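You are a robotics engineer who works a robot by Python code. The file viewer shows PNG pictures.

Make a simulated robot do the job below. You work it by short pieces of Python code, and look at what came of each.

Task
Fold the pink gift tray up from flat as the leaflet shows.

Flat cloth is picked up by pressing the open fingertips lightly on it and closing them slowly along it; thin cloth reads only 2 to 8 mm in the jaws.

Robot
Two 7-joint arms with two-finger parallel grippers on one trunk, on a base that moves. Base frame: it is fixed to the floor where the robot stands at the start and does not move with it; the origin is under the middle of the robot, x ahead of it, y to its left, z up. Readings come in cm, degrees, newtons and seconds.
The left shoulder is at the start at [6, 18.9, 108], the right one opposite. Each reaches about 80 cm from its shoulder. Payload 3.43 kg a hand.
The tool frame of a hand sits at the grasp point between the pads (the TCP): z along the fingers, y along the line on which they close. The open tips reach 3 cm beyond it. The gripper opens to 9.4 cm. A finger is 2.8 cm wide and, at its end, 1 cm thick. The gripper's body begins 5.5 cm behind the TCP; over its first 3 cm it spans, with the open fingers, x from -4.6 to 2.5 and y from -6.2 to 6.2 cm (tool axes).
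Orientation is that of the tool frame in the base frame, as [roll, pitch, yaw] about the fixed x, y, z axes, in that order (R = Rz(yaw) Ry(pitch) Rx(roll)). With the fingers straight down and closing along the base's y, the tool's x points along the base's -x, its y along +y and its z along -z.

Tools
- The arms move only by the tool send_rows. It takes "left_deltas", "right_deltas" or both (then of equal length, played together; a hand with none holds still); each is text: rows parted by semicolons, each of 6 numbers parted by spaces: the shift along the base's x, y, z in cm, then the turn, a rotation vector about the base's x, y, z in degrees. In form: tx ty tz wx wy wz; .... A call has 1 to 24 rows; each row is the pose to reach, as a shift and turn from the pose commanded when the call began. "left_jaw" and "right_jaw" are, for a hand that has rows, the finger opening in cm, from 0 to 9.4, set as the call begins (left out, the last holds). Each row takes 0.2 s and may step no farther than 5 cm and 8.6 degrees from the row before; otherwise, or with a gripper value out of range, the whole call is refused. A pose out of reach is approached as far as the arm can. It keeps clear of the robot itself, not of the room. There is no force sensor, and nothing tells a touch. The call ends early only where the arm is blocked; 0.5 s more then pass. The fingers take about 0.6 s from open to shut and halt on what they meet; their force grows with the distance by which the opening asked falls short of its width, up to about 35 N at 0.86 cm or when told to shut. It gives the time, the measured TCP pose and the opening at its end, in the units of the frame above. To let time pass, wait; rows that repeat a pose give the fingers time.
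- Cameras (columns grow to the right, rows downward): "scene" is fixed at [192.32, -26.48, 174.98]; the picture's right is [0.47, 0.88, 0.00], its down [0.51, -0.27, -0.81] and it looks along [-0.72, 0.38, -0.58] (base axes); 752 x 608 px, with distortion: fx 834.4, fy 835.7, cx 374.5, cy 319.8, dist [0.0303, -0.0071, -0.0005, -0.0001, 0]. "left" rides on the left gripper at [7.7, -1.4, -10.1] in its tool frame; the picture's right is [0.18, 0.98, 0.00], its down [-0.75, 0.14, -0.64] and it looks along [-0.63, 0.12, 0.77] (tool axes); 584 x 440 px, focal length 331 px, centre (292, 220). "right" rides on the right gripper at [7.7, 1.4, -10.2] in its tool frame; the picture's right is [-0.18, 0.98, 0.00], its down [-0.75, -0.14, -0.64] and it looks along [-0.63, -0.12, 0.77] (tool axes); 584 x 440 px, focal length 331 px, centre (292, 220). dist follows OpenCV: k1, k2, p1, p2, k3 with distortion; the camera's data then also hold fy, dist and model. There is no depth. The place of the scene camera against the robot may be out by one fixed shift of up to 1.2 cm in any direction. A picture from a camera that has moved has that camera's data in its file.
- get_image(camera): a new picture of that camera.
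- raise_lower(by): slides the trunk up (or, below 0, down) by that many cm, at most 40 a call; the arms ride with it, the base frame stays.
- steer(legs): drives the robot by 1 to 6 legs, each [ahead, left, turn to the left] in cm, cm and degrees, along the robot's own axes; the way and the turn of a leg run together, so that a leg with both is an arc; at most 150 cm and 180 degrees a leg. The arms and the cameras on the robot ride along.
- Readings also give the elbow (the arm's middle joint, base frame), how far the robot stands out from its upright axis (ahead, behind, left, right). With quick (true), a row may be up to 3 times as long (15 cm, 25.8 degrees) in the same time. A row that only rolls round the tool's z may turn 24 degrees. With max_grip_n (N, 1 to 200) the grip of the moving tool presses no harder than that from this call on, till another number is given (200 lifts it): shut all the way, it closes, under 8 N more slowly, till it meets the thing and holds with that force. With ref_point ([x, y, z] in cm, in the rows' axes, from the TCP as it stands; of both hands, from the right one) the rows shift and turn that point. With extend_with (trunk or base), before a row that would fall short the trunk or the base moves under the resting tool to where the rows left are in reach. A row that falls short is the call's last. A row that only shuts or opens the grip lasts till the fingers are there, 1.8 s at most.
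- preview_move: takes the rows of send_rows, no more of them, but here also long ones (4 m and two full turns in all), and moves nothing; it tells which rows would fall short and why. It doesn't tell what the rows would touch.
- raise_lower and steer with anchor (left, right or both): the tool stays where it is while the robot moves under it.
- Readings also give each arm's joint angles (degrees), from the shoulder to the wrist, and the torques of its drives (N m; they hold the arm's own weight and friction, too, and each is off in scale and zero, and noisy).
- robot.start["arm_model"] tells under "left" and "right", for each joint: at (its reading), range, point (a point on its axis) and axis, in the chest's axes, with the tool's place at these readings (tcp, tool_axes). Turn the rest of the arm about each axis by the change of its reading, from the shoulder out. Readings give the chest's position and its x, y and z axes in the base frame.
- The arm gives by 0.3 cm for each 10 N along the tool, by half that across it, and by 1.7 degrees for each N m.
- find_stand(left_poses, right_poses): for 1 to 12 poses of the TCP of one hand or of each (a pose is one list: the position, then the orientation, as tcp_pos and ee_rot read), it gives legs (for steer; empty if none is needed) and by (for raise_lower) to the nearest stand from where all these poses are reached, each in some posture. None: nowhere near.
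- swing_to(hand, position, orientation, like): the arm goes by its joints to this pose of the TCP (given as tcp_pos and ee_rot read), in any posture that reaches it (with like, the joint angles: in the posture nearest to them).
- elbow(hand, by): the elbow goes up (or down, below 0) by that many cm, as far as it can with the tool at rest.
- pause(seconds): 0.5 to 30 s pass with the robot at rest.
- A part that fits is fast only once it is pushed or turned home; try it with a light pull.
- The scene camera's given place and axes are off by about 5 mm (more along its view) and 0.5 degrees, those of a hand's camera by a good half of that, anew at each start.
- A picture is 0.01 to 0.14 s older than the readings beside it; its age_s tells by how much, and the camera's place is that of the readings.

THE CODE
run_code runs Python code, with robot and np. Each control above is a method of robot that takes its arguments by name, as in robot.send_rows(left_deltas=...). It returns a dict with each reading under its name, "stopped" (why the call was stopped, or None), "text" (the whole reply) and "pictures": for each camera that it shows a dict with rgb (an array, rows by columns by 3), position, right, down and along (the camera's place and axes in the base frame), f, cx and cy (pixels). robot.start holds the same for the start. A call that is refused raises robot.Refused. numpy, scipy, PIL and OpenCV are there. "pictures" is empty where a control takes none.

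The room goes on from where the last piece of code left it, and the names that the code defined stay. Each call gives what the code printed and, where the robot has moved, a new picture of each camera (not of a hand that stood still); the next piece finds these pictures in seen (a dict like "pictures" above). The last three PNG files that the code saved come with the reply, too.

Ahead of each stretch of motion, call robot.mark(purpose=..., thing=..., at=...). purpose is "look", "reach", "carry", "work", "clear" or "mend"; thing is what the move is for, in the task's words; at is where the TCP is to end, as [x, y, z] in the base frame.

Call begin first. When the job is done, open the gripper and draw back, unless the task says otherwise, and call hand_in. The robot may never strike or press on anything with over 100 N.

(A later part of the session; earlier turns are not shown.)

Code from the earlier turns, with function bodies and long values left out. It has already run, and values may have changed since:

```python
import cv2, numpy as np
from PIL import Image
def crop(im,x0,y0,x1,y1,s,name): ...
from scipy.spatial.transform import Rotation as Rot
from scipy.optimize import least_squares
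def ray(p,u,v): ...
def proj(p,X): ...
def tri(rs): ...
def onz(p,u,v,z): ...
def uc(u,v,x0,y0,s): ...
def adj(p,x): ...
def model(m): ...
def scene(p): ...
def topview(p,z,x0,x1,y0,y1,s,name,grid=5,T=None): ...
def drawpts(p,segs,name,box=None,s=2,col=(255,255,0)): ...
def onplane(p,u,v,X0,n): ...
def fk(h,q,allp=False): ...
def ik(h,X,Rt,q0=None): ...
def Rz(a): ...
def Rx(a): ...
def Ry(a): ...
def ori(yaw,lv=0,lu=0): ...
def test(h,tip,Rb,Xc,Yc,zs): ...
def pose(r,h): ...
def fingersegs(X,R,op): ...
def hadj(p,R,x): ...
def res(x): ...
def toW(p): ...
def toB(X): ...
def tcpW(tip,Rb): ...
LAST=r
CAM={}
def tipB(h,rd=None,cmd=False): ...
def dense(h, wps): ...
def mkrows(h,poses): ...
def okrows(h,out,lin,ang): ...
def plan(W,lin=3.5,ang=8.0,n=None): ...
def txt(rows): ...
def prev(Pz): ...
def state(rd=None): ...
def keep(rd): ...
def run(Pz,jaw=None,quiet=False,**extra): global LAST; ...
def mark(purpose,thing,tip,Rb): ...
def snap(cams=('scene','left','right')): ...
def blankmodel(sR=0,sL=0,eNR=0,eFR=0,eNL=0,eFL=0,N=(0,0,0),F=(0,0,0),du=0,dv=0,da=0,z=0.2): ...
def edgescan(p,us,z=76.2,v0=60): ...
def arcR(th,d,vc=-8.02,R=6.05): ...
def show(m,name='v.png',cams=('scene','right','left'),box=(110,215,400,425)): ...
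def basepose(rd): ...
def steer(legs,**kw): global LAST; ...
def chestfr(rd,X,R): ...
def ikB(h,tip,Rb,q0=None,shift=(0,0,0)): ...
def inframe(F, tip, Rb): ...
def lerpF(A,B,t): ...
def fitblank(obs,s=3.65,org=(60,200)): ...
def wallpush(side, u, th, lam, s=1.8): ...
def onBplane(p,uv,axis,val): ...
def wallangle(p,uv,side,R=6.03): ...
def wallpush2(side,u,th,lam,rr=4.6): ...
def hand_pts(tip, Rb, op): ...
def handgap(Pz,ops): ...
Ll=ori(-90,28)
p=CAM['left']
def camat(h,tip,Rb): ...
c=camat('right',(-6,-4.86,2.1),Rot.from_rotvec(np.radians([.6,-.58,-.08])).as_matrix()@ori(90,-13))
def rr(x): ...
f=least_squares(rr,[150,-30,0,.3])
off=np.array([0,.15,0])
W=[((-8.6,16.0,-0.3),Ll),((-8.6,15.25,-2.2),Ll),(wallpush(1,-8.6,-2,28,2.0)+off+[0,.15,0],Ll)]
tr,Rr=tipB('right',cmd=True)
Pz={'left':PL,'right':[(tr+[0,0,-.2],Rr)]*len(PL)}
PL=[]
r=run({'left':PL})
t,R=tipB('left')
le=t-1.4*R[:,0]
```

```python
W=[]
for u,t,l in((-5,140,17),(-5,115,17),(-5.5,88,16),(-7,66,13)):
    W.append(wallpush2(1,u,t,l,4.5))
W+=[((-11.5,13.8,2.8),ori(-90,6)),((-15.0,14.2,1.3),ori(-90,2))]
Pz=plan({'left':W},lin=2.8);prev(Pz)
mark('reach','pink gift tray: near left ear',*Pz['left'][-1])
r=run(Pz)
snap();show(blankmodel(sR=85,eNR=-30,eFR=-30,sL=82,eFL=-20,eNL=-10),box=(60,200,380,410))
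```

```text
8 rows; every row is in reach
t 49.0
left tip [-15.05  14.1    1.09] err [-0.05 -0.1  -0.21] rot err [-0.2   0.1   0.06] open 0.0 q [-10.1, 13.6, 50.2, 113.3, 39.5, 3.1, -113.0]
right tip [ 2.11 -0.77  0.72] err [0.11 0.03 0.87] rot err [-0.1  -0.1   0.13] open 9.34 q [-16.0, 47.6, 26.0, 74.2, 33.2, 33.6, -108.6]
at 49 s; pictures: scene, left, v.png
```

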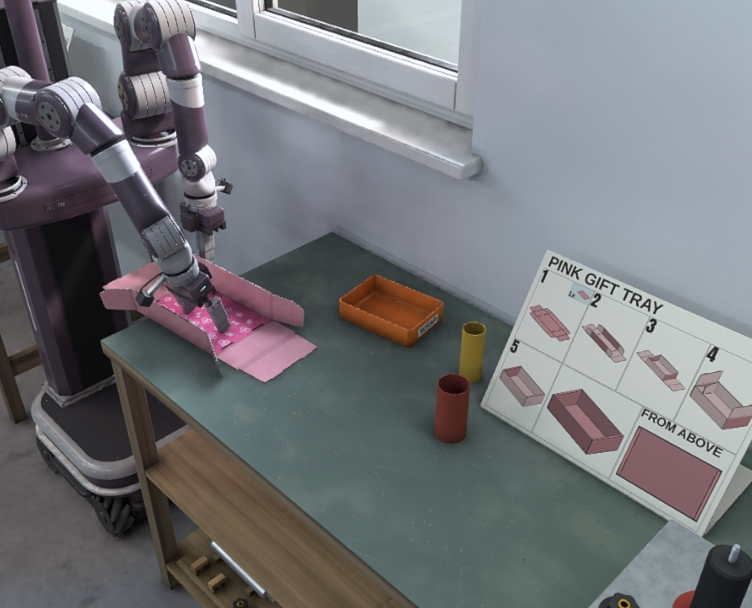

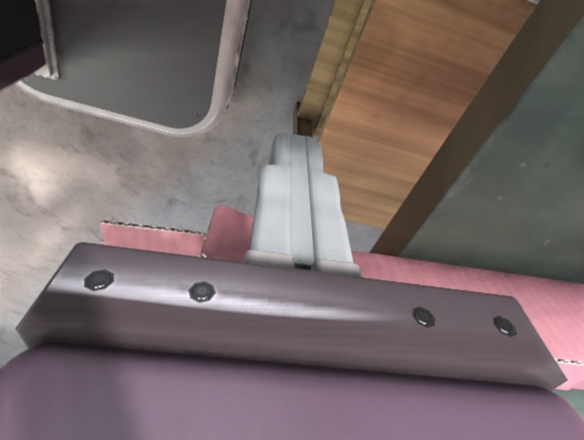

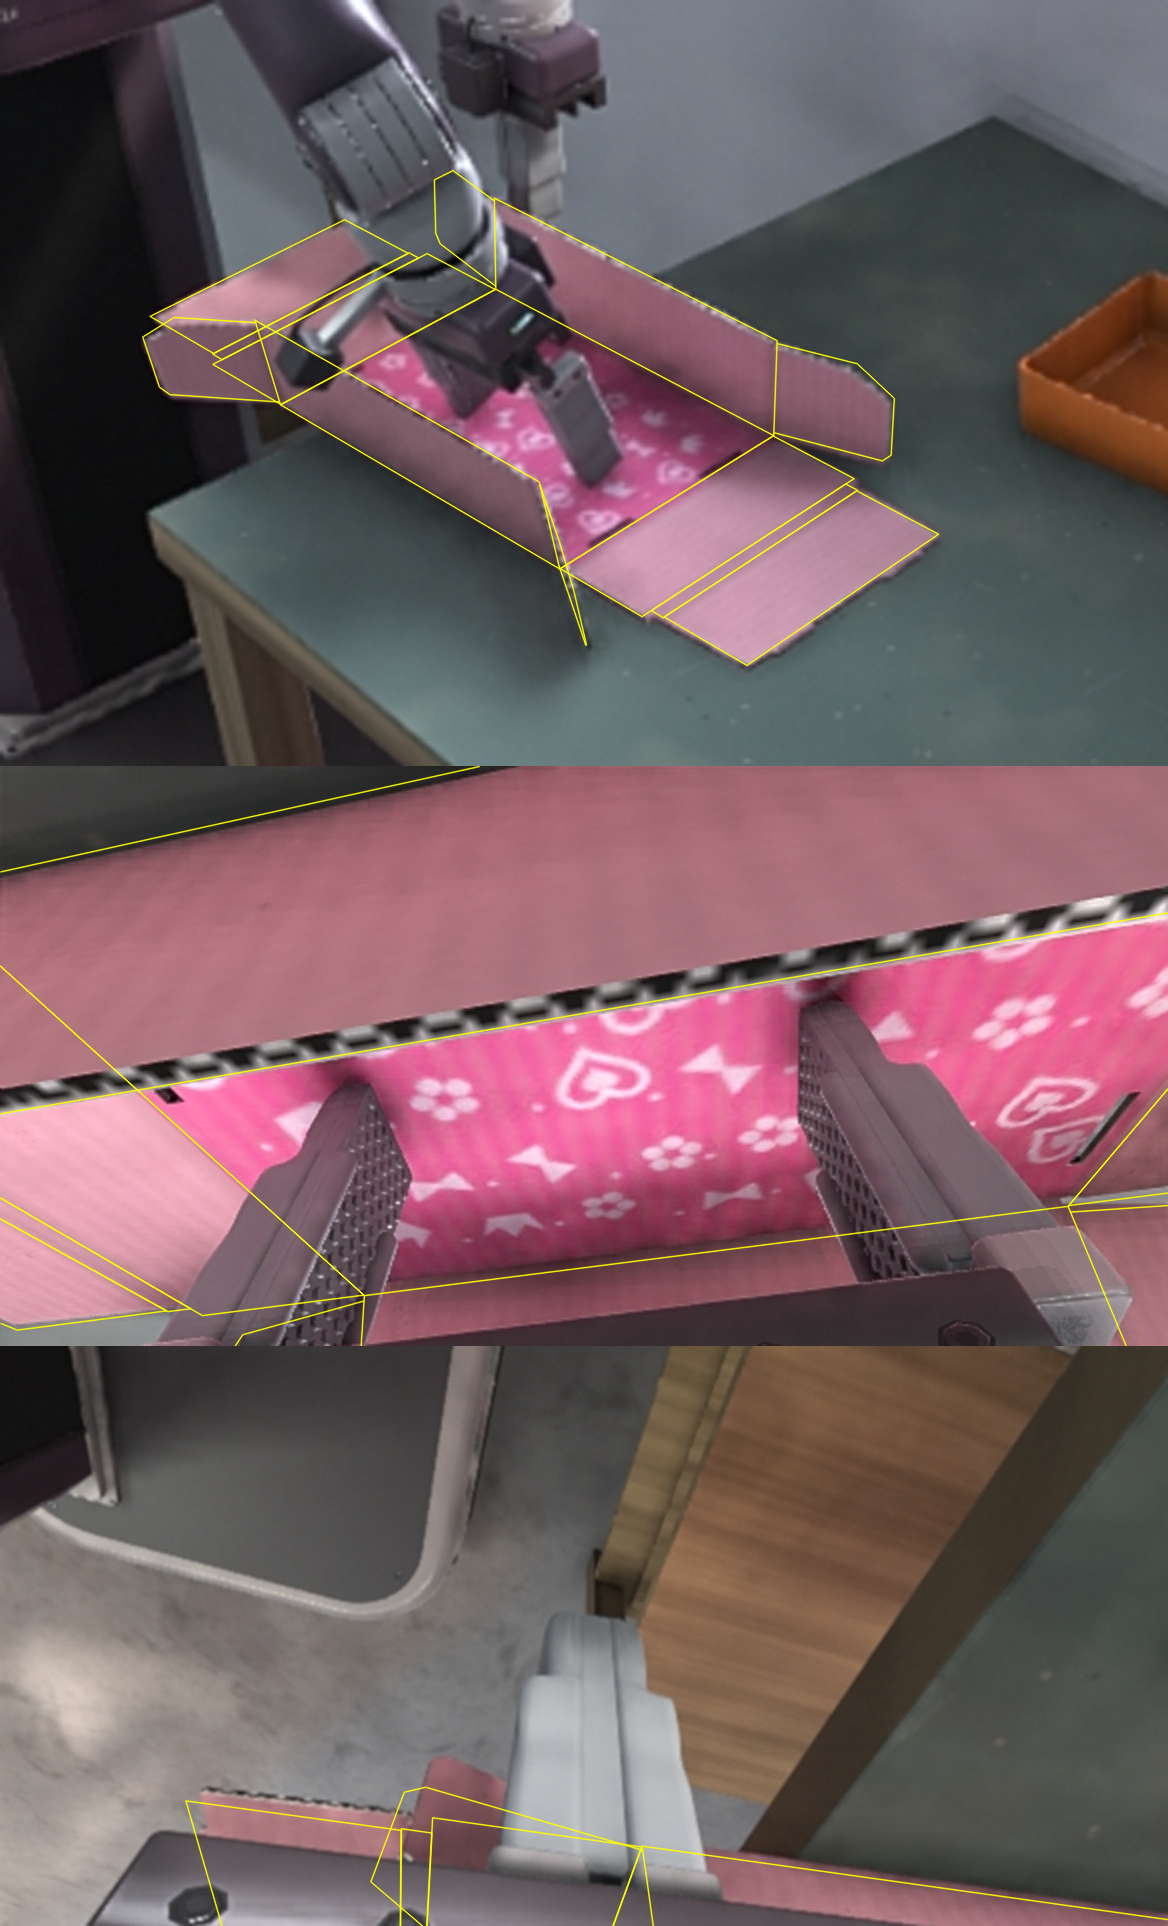

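```python
def earpush(end,side,e,rho=5.2,z=1.2,lean=10):
    a=np.radians(e);g=np.array([end*np.cos(a),-side*np.sin(a)]);n=np.array([end*np.sin(a),side*np.cos(a)])
    tl=np.tan(np.radians(lean));ns=np.cos(a)
    h=max(1.0*abs(n[0])+1.4*abs(n[1])+ns*tl*z,1.5*abs(n[0])+1.4*abs(n[1])+ns*tl*(z+2.5),1.5*abs(n[0])+1.4*abs(n[1])+ns*tl*5.5)+0.1
    c=np.array([end*11.65,side*7.85])+rho*g+h*n
    return np.array([c[0],c[1],z])
Rv=ori(-90,0)
es=[-18,5,30,55,80,102,120,131,135,128,105,80,68]
PL=[(earpush(-1,1,e),Rv) for e in es];print(np.array([p[0] for p in PL]))
Pz={'left':PL};prev(Pz);print(handgap(Pz,{'left':0,'right':9.4}))
```

```text
[[-15.72  12.14   1.2 ]
 [-17.06   9.98   1.2 ]
 [-17.6    7.76   1.2 ]
 [-16.83   5.13   1.2 ]
 [-14.51   3.07   1.2 ]
 [-12.25   2.41   1.2 ]
 [-10.59   2.46   1.2 ]
 [ -9.54   2.8    1.2 ]
 [ -9.17   2.98   1.2 ]
 [ -9.82   2.68   1.2 ]
 [-11.99   2.38   1.2 ]
 [-14.51   3.07   1.2 ]
 [-15.8    3.92   1.2 ]]
13 rows; every row is in reach
[13.  12.1 11.   8.8  5.8  3.5  2.3  1.8  1.7  1.9  3.2  5.8  7.3]
at 49 s; pictures: scene
```

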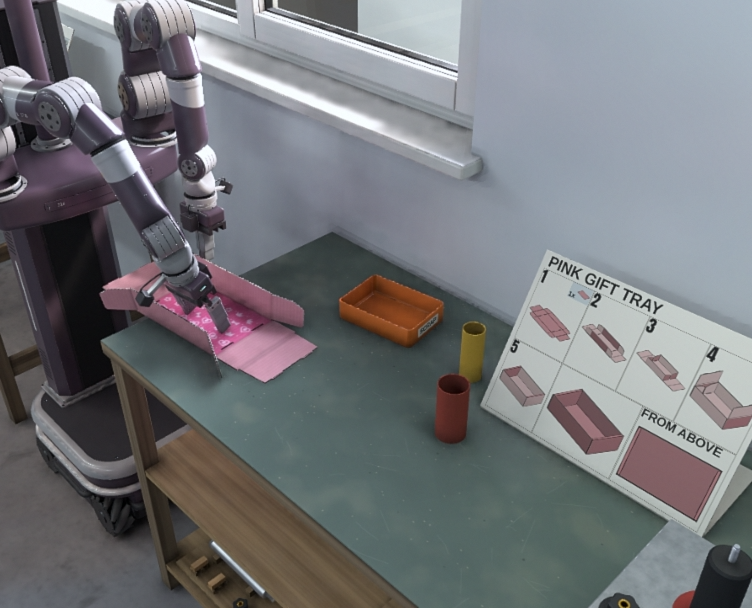

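```python
def earpath(end,side,es,lean=10,rho=5.1,lu=0,z=1.2):
    out=[]
    for e in es:
        lv=5*np.clip((e-70)/50,0,1)
        out.append((earpush(end,side,e,rho,z,lean-lv),ori(-90*side,side*lv,lu)))
    return out
PL=earpath(-1,1,es);Pz={'left':PL};print(handgap(Pz,{'left':0,'right':9.4}))
mark('work','pink gift tray: fold the near left ear in',*PL[-1])
r=run(Pz)
snap();show(blankmodel(sR=85,eNR=-30,eFR=-30,sL=80,eFL=-20,eNL=85),box=(60,200,380,410))
```

```text
[12.9 12.  10.9  8.8  5.9  3.9  3.   2.5  2.4  2.6  3.7  5.9  7.3]
t 52.3
left tip [-15.61   3.98   1.02] err [ 0.15 -0.03 -0.18] rot err [-0.1  -0.3   0.06] open 0.0 q [-32.2, 46.0, 0.6, 133.4, 42.3, -0.2, -93.6]
right tip [ 2.11 -0.77  0.72] err [0.11 0.03 0.87] rot err [ 0.   -0.1   0.13] open 9.33 q [-16.0, 47.6, 26.0, 74.1, 33.3, 33.6, -108.6]
at 52 s; pictures: scene, left, v.png
```

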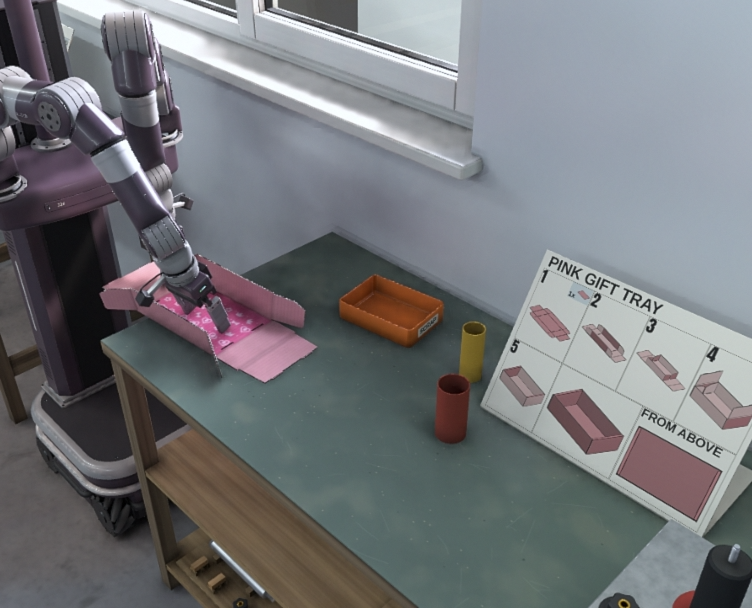

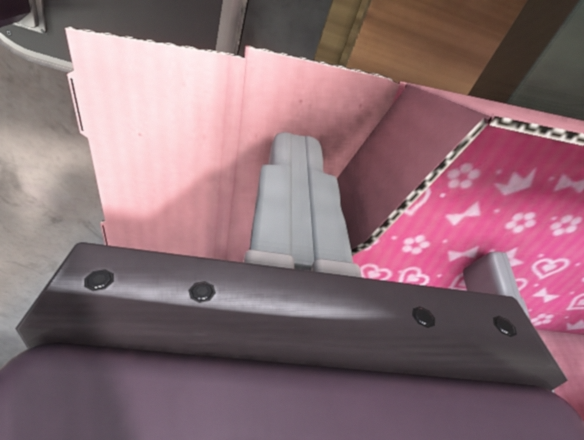

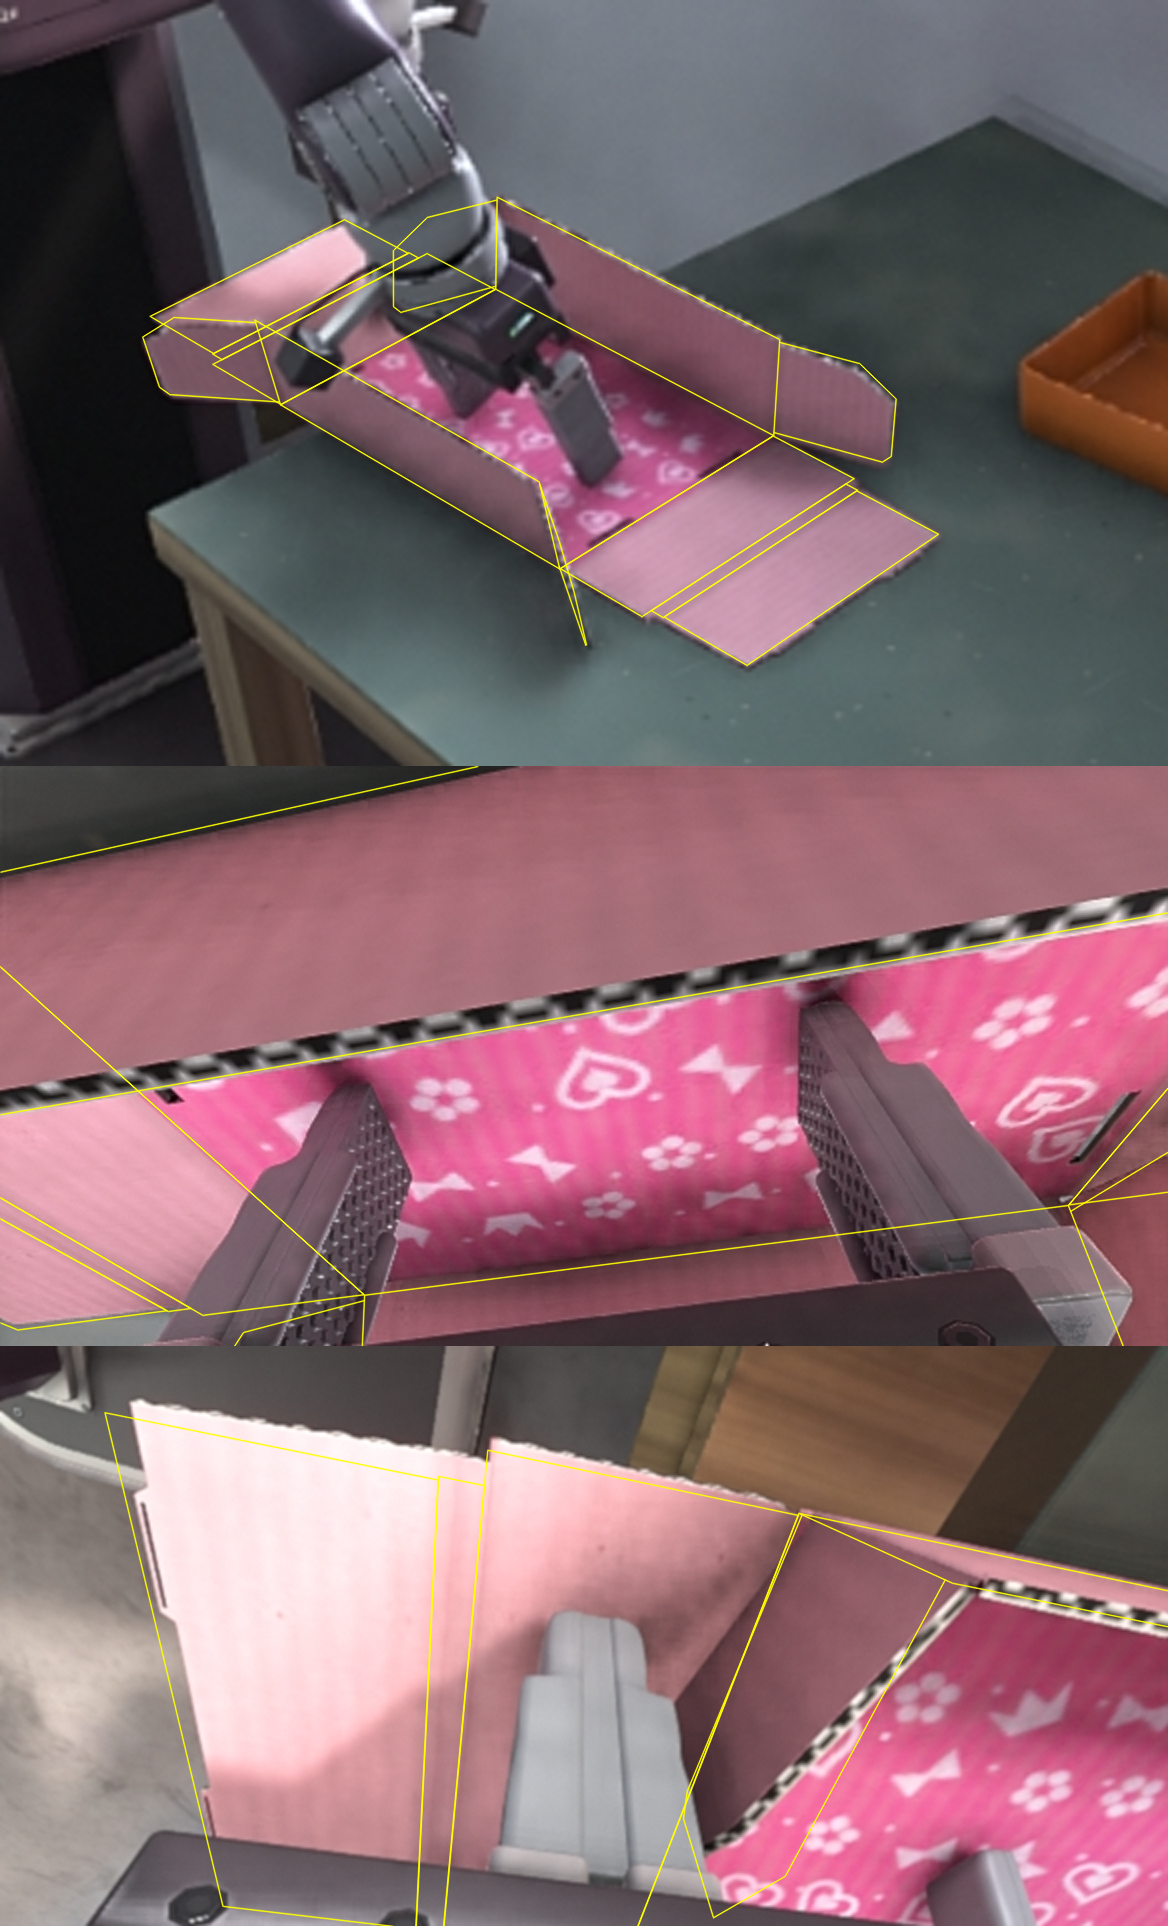

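```python
p=CAM['left']
Image.fromarray(cv2.resize(p['rgb'][60:280,300:584],None,fx=5,fy=5,interpolation=cv2.INTER_CUBIC)).save('f2.png')
def rr(x):
    m=blankmodel(sL=x[0],eNL=x[1],du=x[2],dv=x[3])['earNL'];uv=proj(p,m)
    d=(uv[1]-uv[0])/np.linalg.norm(uv[1]-uv[0]);q=np.array([339,176])-uv[0]
    return np.r_[uv[5]-(487,120),uv[4]-(376,236),uv[0]-(404,86),d[0]*q[1]-d[1]*q[0]]
f=least_squares(rr,[80,70,0,0]);print(f.x,f.fun)
print(LAST['left_joint torques'])
```

```text
[79.37 67.89  0.39  0.08] [ 2.28 -6.1  -8.66 13.53  6.65 -2.15  1.35]
[-0.32, -12.03, -6.32, -0.82, -0.06, 0.03, 0.02]
at 52 s; pictures: f2.png
```

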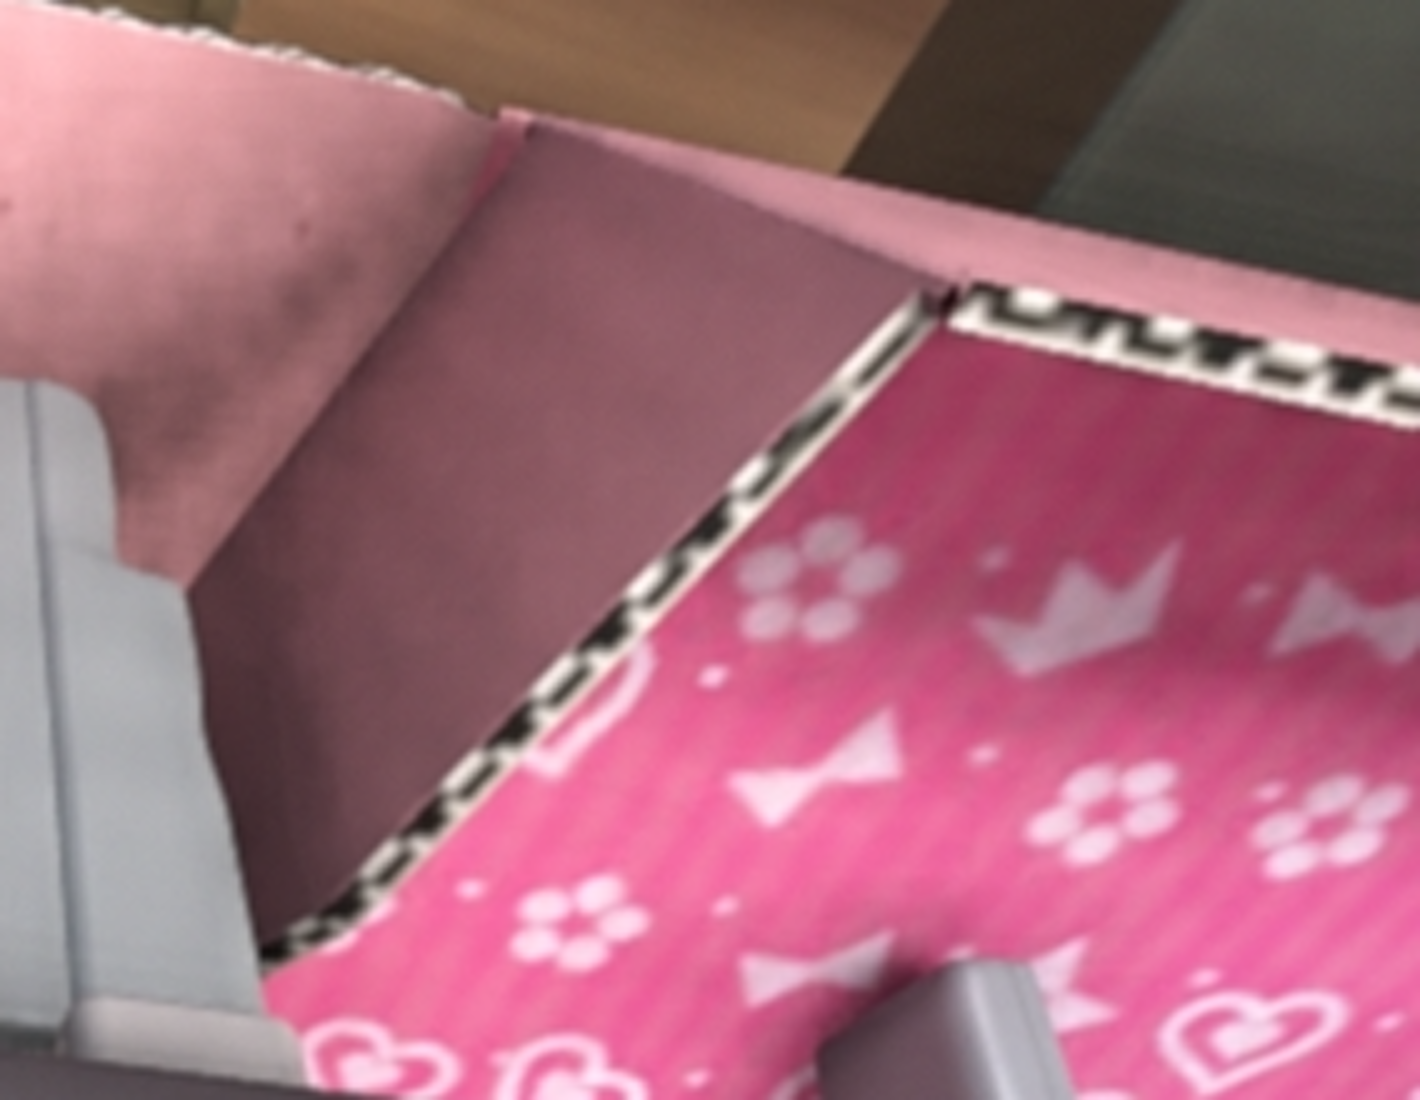

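```python
def earpush(end,side,e,rho=5.2,z=1.0,lean=10,lv=0):
    a=np.radians(e);g=np.array([end*np.cos(a),-side*np.sin(a)]);n=np.array([end*np.sin(a),side*np.cos(a)])
    tw,tf=np.tan(np.radians(lean)),np.tan(np.radians(lv));ns=np.cos(a)
    h=max(w*abs(n[0])+1.4*abs(n[1])+ns*(tw*(zz-.2)-tf*(zz-z)) for w,zz in((1.0,z),(1.5,z+2.5),(1.5,5.8)))+0.1
    c=np.array([end*11.45,side*7.85])+rho*g+h*n
    return np.array([c[0],c[1],z])
def earpath(end,side,es,lean=10,rho=5.1,lu=0,z=1.1,lvm=3):
    out=[]
    for e in es:
        lv=lvm*np.clip((e-70)/50,0,1)
        out.append((earpush(end,side,e,rho,z,lean,lv),ori(-90*side,side*lv,lu)))
    return out
PL=earpath(-1,1,[82,104,124,140,150,155]);Pz={'left':PL};print(np.array([p[0] for p in PL]));prev(Pz);print(handgap(Pz,{'left':0,'right':9.4}))
mark('work','pink gift tray: set the crease of the near left ear',*PL[-1])
r=run(Pz);print(r['left_joint torques'])
snap();show(blankmodel(sR=85,eNR=-30,eFR=-30,sL=80,eFL=-20,eNL=155),box=(60,200,380,410))
```

```text
[[-14.05   3.07   1.1 ]
 [-11.93   2.47   1.1 ]
 [-10.14   2.58   1.1 ]
 [ -8.69   3.21   1.1 ]
 [ -7.87   3.85   1.1 ]
 [ -7.52   4.2    1.1 ]]
6 rows; every row is in reach
[5.4 3.4 2.4 2.2 2.6 2.6]
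t 54.3
left tip [-7.53  4.15  0.95] err [-0.01 -0.05 -0.15] rot err [0.2  0.   0.06] open 0.0 q [-22.0, 55.2, -11.7, 125.5, 14.6, 9.9, -75.9]
right tip [ 2.11 -0.77  0.72] err [0.11 0.03 0.87] rot err [-0.   -0.1  -0.07] open 9.33 q [-16.0, 47.5, 26.1, 74.1, 33.3, 33.6, -108.6]
[0.64, -13.22, -6.36, -1.24, 0.05, 0.05, -0.05]
at 54 s; pictures: scene, left, v.png
```

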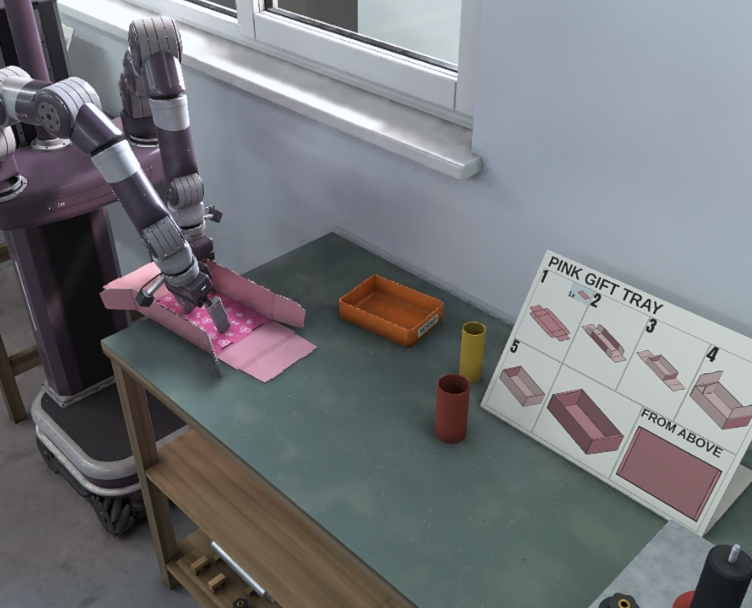

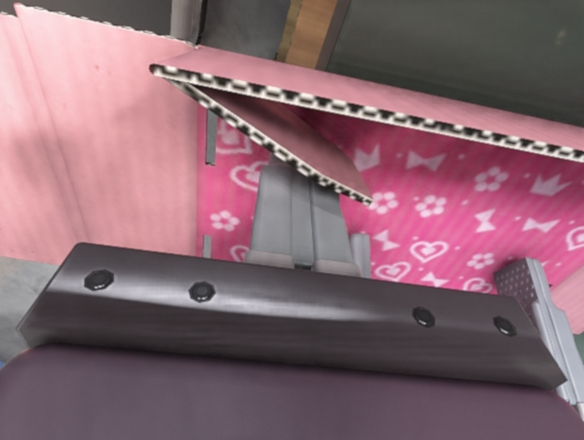

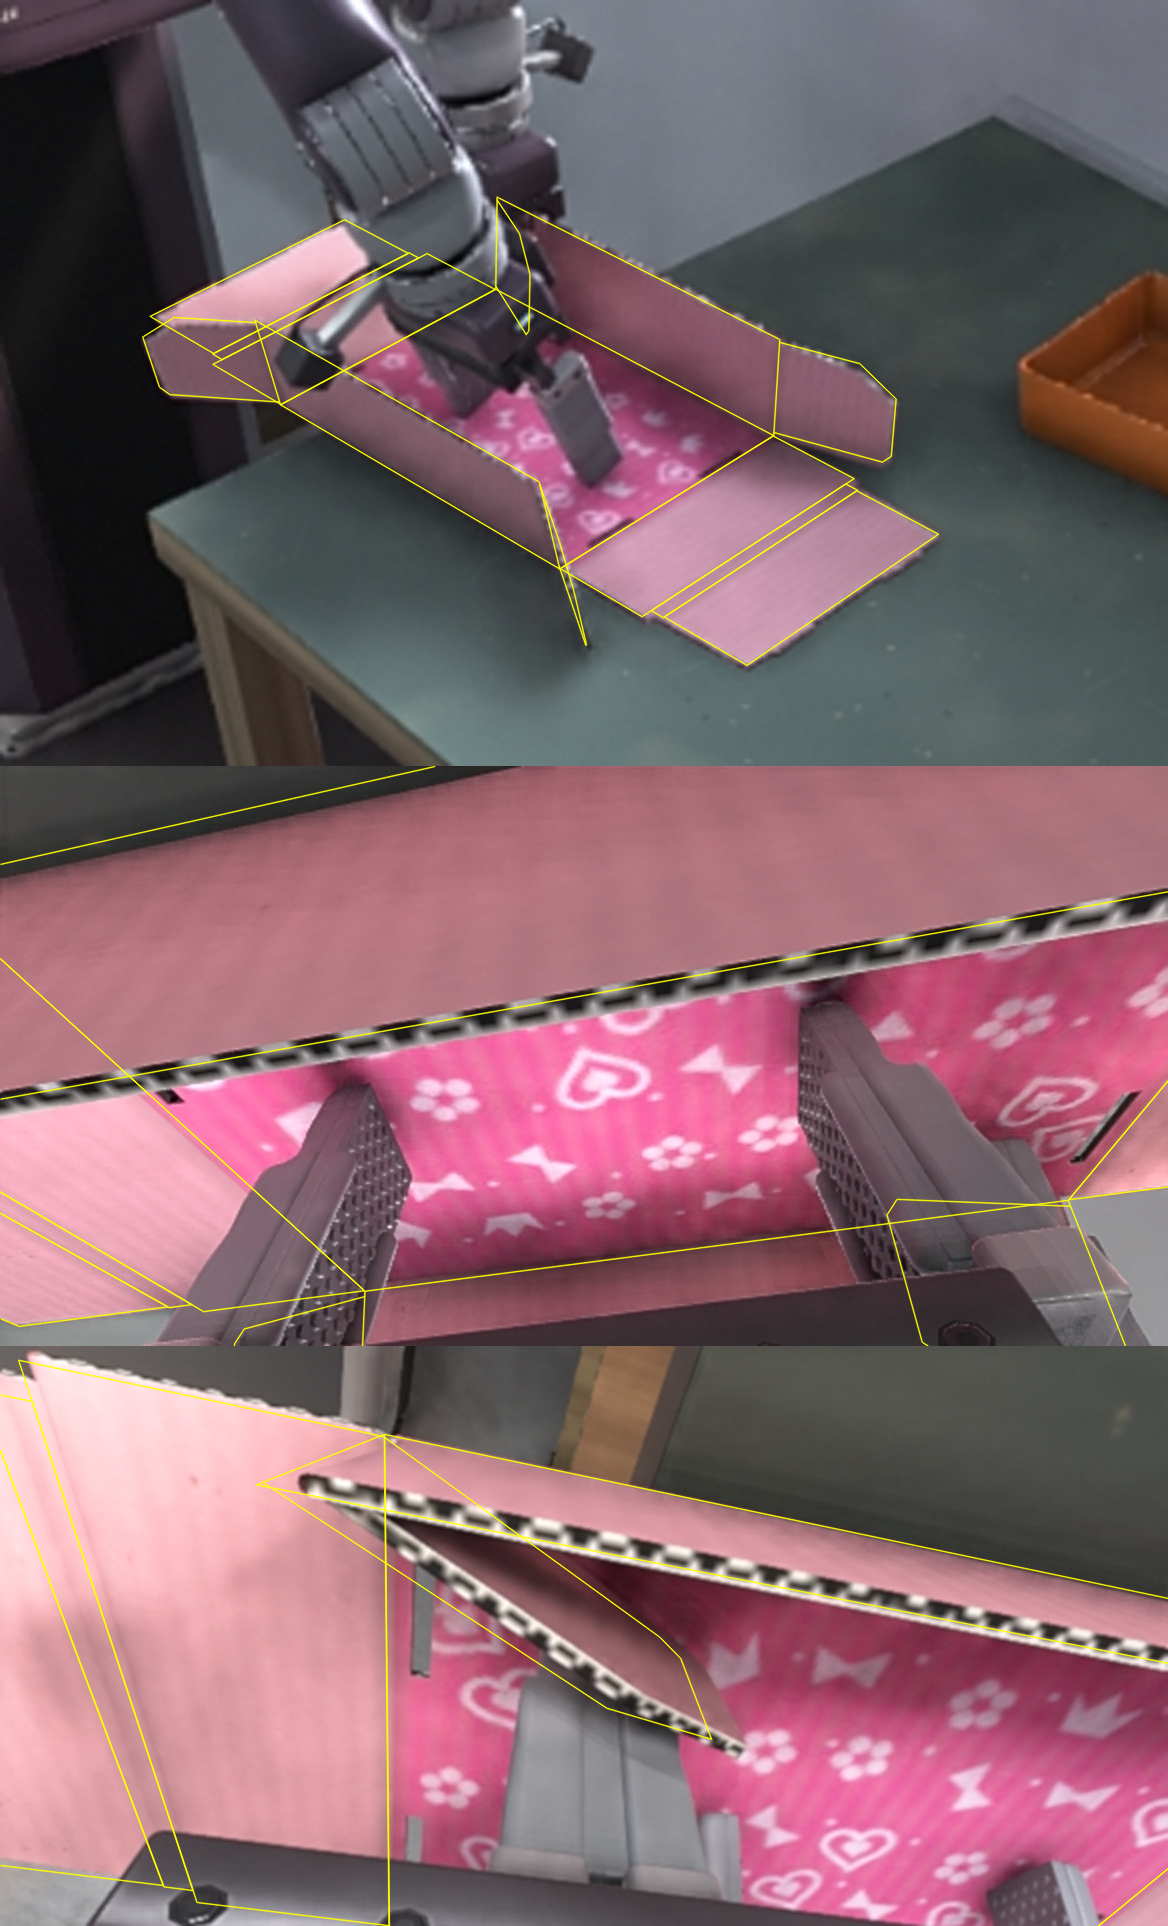

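```python
PL=earpath(-1,1,[146,124,100,80,68])
PL=[(t+[0,0,dz],R) for (t,R),dz in zip(PL,(0,0,.3,1.2,3.0))]
mark('clear','pink gift tray: let the near left ear spring back',*PL[-1])
r=run({'left':PL})
snap();show(blankmodel(sR=85,eNR=-30,eFR=-30,sL=80,eFL=-20,eNL=85,du=.35),box=(60,200,380,410),cams=('scene','left'))
```

```text
t 56.0
left tip [-15.47   4.16   3.93] err [ 0.1   0.15 -0.17] rot err [-0.1  -0.3  -0.24] open 0.0 q [-31.7, 45.5, -9.5, 140.0, -1.6, 3.8, -50.6]
right tip [ 2.12 -0.76  0.72] err [0.12 0.04 0.87] rot err [-0.   -0.1  -0.07] open 9.33 q [-16.0, 47.5, 26.1, 74.1, 33.3, 33.6, -108.6]
at 56 s; pictures: scene, left, v.png
```

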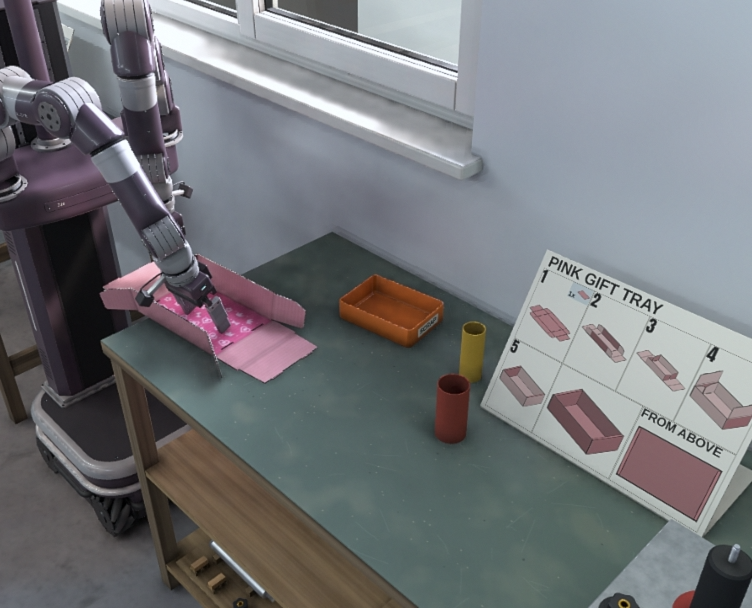

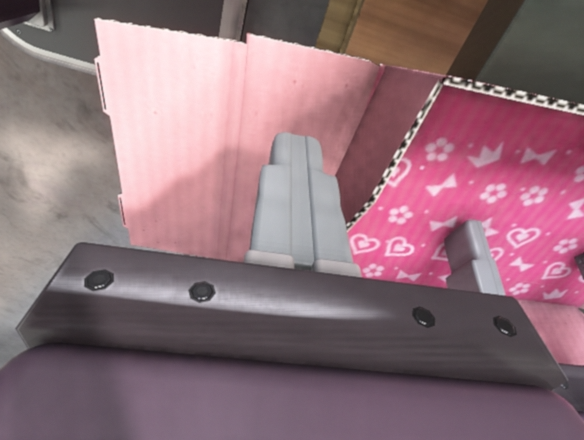

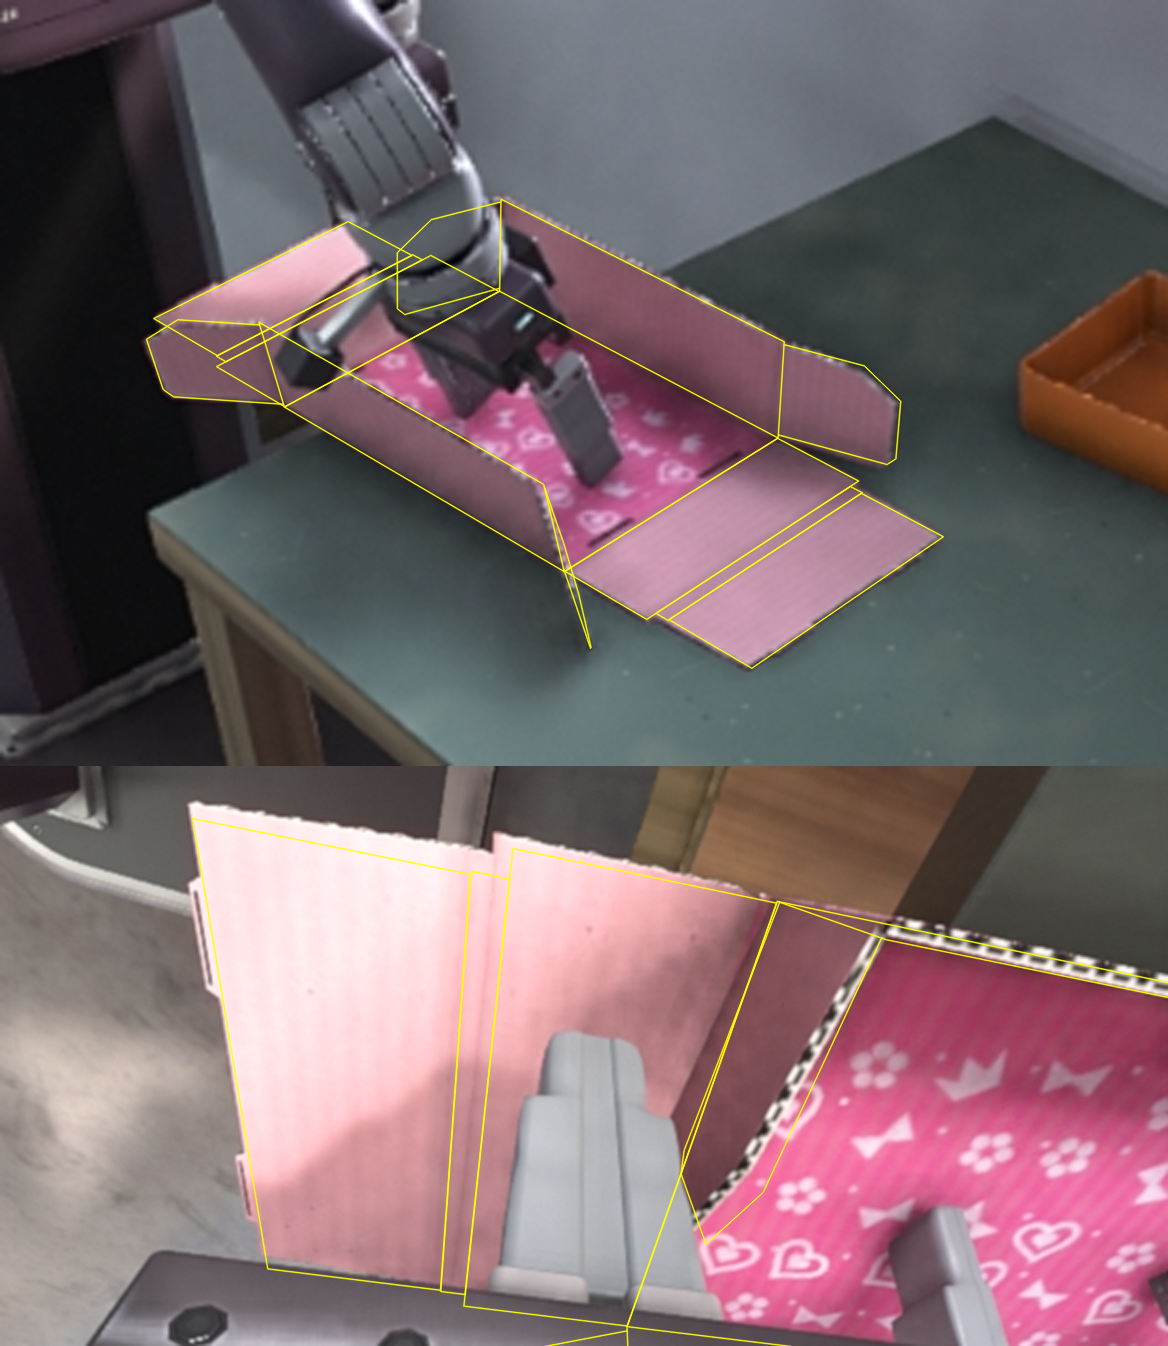

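```python
def fingerpts(Rb,op=0):
    P=[]
    for z in np.arange(3,-5.6,-.5):
        w=op/2+(1.0 if z>0.6 else 1.5)
        for x in(-1.4,1.4):
            for y in(-w,w):P.append((x,y,z-3))
    return np.array(P)@Rb.T
def earpose(end,side,e,Rb,rho=5.1,z=1.1,lean=10):
    t=np.radians(90-lean);d=np.array([0,side*np.cos(t),np.sin(t)]);nw=np.array([0,-side*np.sin(t),np.cos(t)]);U=np.array([end,0,0.])
    a=np.radians(e);g=U*np.cos(a)+nw*np.sin(a);n=U*np.sin(a)-nw*np.cos(a)
    c=np.array([end*11.45,side*7.85,.2])
    gh=np.r_[g[:2],0]/np.linalg.norm(g[:2]);nh=np.r_[n[:2],0]/np.linalg.norm(n[:2])
    p=c+rho*gh;p[2]=z
    F=fingerpts(Rb)+p-c;F=F[(F@d<5.9)]
    return p+nh*(0.1-(F@n).min())/(nh@n)
def earpath(end,side,es,lean=10,rho=5.1,lu0=0,z=1.1,lvm=3):
    out=[]
    for e in es:
        k=np.clip((e-70)/60,0,1);R=ori(-90*side,side*lvm*k,lu0*(1-k))
        out.append((earpose(end,side,e,R,rho,z+.2*(1-k)*abs(lu0)/15,lean),R))
    return out
E1=earpath(1,1,[-24,2,28,54,78,100,120,136,148,155,156,156,148,126,102,80,68],lu0=-15,lvm=4)
print(np.array([p[0] for p in E1]))
AP=plan({'left':[((-14.6,6.5,7.8),ori(-90,0)),((-8,11.5,8.8),ori(-90,0,-2)),((5,13.6,6.5),ori(-90,0,-9)),((13,14.0,2.3),ori(-90,0,-14)),E1[0]]},lin=4.4)['left']
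tr,Rr=tipB('right',cmd=True)
# roll the holding hand about its contact edge to lean farther out
def rolled(tip,Rb,side,da):
    c=tip+1.4*Rb[:,0];D=Rx(-side*da);return c+D@(tip-c),D@Rb
HR=[rolled(tr,Rr,-1,6*min(1,(i+1)/4)) for i in range(len(AP))]
Pz1={'left':AP,'right':HR};prev(Pz1);print(handgap(Pz1,{'left':0,'right':9.4}))
Pz2={'left':E1,'right':[HR[-1]]*len(E1)};print(handgap(Pz2,{'left':0,'right':9.4}))
q=LAST['left_joint angles']
for t,R in AP+E1:
    q,e=ikB('left',t,R,q);print(np.round(q),round(e,2))
```

```text
[[15.1  12.17  1.3 ]
 [16.64 10.33  1.3 ]
 [17.73  8.74  1.3 ]
 [17.69  6.04  1.3 ]
 [15.91  3.57  1.27]
 [12.9   2.42  1.2 ]
 [10.64  2.44  1.13]
 [ 9.11  2.95  1.1 ]
 [ 8.08  3.65  1.1 ]
 [ 7.55  4.16  1.1 ]
 [ 7.49  4.24  1.1 ]
 [ 7.49  4.24  1.1 ]
 [ 8.08  3.65  1.1 ]
 [10.05  2.58  1.11]
 [12.67  2.38  1.19]
 [15.64  3.4   1.27]
 [17.04  4.58  1.3 ]]
11 rows; every row is in reach
[ 9.1 10.2 11.2 11.4 10.8 10.6 10.4 10.  10.2 11.  10.3]
[10.3  9.4  8.7  6.3  3.6  2.3  1.4  1.2  1.9  2.   1.9  1.9  1.9  1.2  2.1  3.4  4.7]
[-29.  41. -11. 142.   0.   8. -55.] 0.0
[-25.  38. -12. 143.  -0.  10. -58.] 0.0
[-19.  38. -13. 141.  -2.  12. -63.] 0.0
[-13.  40. -14. 137.  -2.  15. -68.] 0.0
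[-10.  43. -15. 132.  -4.  16. -70.] 0.0
[ -7.  48. -16. 125.  -5.  17. -72.] 0.0
[ -6.  53. -17. 117.  -6.  18. -73.] 0.0
[ -5.  58. -17. 110.  -6.  19. -73.] 0.0
[ -4.  64. -18. 103.  -7.  19. -74.] 0.0
[ -3.  68. -18.  97.  -7.  19. -74.] 0.0
[ -5.  72. -19.  91.  -8.  21. -71.] 0.0
[ -5.  72. -19.  91.  -8.  21. -71.] 0.0
[ -7.  75. -20.  85.  -8.  25. -70.] 0.0
[ -8.  78. -20.  79.  -8.  29. -69.] 0.0
[-11.  79. -21.  76.  -9.  31. -66.] 0.0
[-14.  79. -21.  77.  -7.  33. -64.] 0.0
[-15.  77. -20.  80.  -1.  36. -68.] 0.0
[-14.  76. -20.  81.   4.  39. -72.] 0.0
[-14.  75. -20.  84.   6.  40. -75.] 0.0
[-13.  73. -19.  88.   6.  37. -75.] 0.0
[-13.  72. -19.  90.   7.  36. -76.] 0.0
[-13.  71. -19.  91.   7.  35. -76.] 0.0
[-13.  71. -19.  91.   7.  35. -76.] 0.0
[-13.  73. -19.  88.   6.  37. -75.] 0.0
[-14.  76. -20.  82.   5.  40. -73.] 0.0
[-15.  77. -20.  80.  -1.  36. -68.] 0.0
[-14.  79. -21.  77.  -7.  33. -64.] 0.0
[-13.  79. -21.  77. -10.  31. -63.] 0.0
at 56 s; pictures: scene
```

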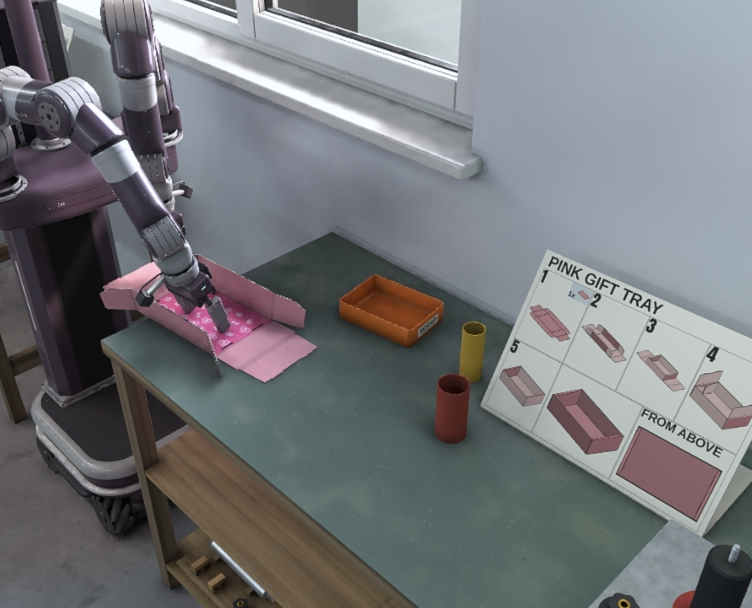

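```python
def earpath(end,side,es,lean=10,rho=5.0,lu0=0,z=1.1,lvm=3):
    out=[]
    for e in es:
        k=np.clip((e-60)/55,0,1);R=ori(-90*side,side*lvm*k,lu0*(1-k))
        out.append((earpose(end,side,e,R,rho,z+.2*(1-k)*abs(lu0)/15+.01*lvm*k,lean),R))
    return out
E1=earpath(1,1,[-27,0,28,54,78,100,120,136,148,155,157],lu0=-9,lvm=5.5)
AP=plan({'left':[((-14.6,6.5,7.8),ori(-90,0)),((-8,11.5,8.8),ori(-90,0,-2)),((5,13.6,6.5),ori(-90,0,-6)),((12.5,13.8,2.3),ori(-90,0,-8)),E1[0]]},lin=4.4)['left']
HR=[rolled(tr,Rr,-1,8*min(1,(i+1)/5)) for i in range(len(AP))]
PL=AP+E1[1:];Pz={'left':PL,'right':HR+[HR[-1]]*(len(E1)-1)};prev(Pz);print(handgap(Pz,{'left':0,'right':9.4}))
mark('work','pink gift tray: fold the far left ear in',*PL[-1])
r=run(Pz);print(r['left_joint torques'])
if not r['stopped']:
    snap();show(blankmodel(sR=85,eNR=-30,eFR=-30,sL=80,eFL=155,eNL=81),box=(60,200,380,410),cams=('scene','left'),name='v0.png')
    PL=earpath(1,1,[146,124,100,80,68],lu0=-9,lvm=5.5)
    PL=[(t+[0,0,dz],R) for (t,R),dz in zip(PL,(0,0,.3,1.2,3.0))]
    mark('clear','pink gift tray: let the far left ear spring back',*PL[-1])
    r=run({'left':PL})
    snap();show(blankmodel(sR=85,eNR=-30,eFR=-30,sL=80,eFL=82,eNL=81),box=(60,200,380,410),cams=('scene','left'))
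```

```text
21 rows; every row is in reach
[ 9.1 10.2 11.2 11.5 11.2 11.  10.8 10.4 10.5 11.4 11.1 10.1  9.   6.8  4.1  3.1  2.1  1.5  2.   2.3  2.2]
t 60.6
left tip [7.47 4.44 1.04] err [-0.04  0.1  -0.11] rot err [-0.1 -0.4 -0.1] open 0.0 q [-12.1, 67.2, -12.2, 89.5, 9.4, 33.7, -79.6]
right tip [ 2.22 -0.83  0.86] err [0.22 0.05 0.83] rot err [ 0.3  -0.09  0.12] open 9.34 q [-11.9, 48.3, 26.3, 74.8, 46.5, 37.4, -123.7]
[0.18, -16.57, -9.11, -3.87, 0.01, 0.04, 0.0]
t 62.2
left tip [16.4   4.47  4.23] err [0.16 0.1  0.02] rot err [-0.1  -0.11 -0.14] open 0.0 q [-12.1, 75.0, -16.2, 69.0, -2.3, 44.4, -70.1]
right tip [ 2.22 -0.83  0.86] err [0.22 0.05 0.83] rot err [ 0.3  -0.09  0.12] open 9.34 q [-11.9, 48.3, 26.3, 74.8, 46.5, 37.4, -123.7]
at 62 s; pictures: scene, right, left, v0.png, v.png
```

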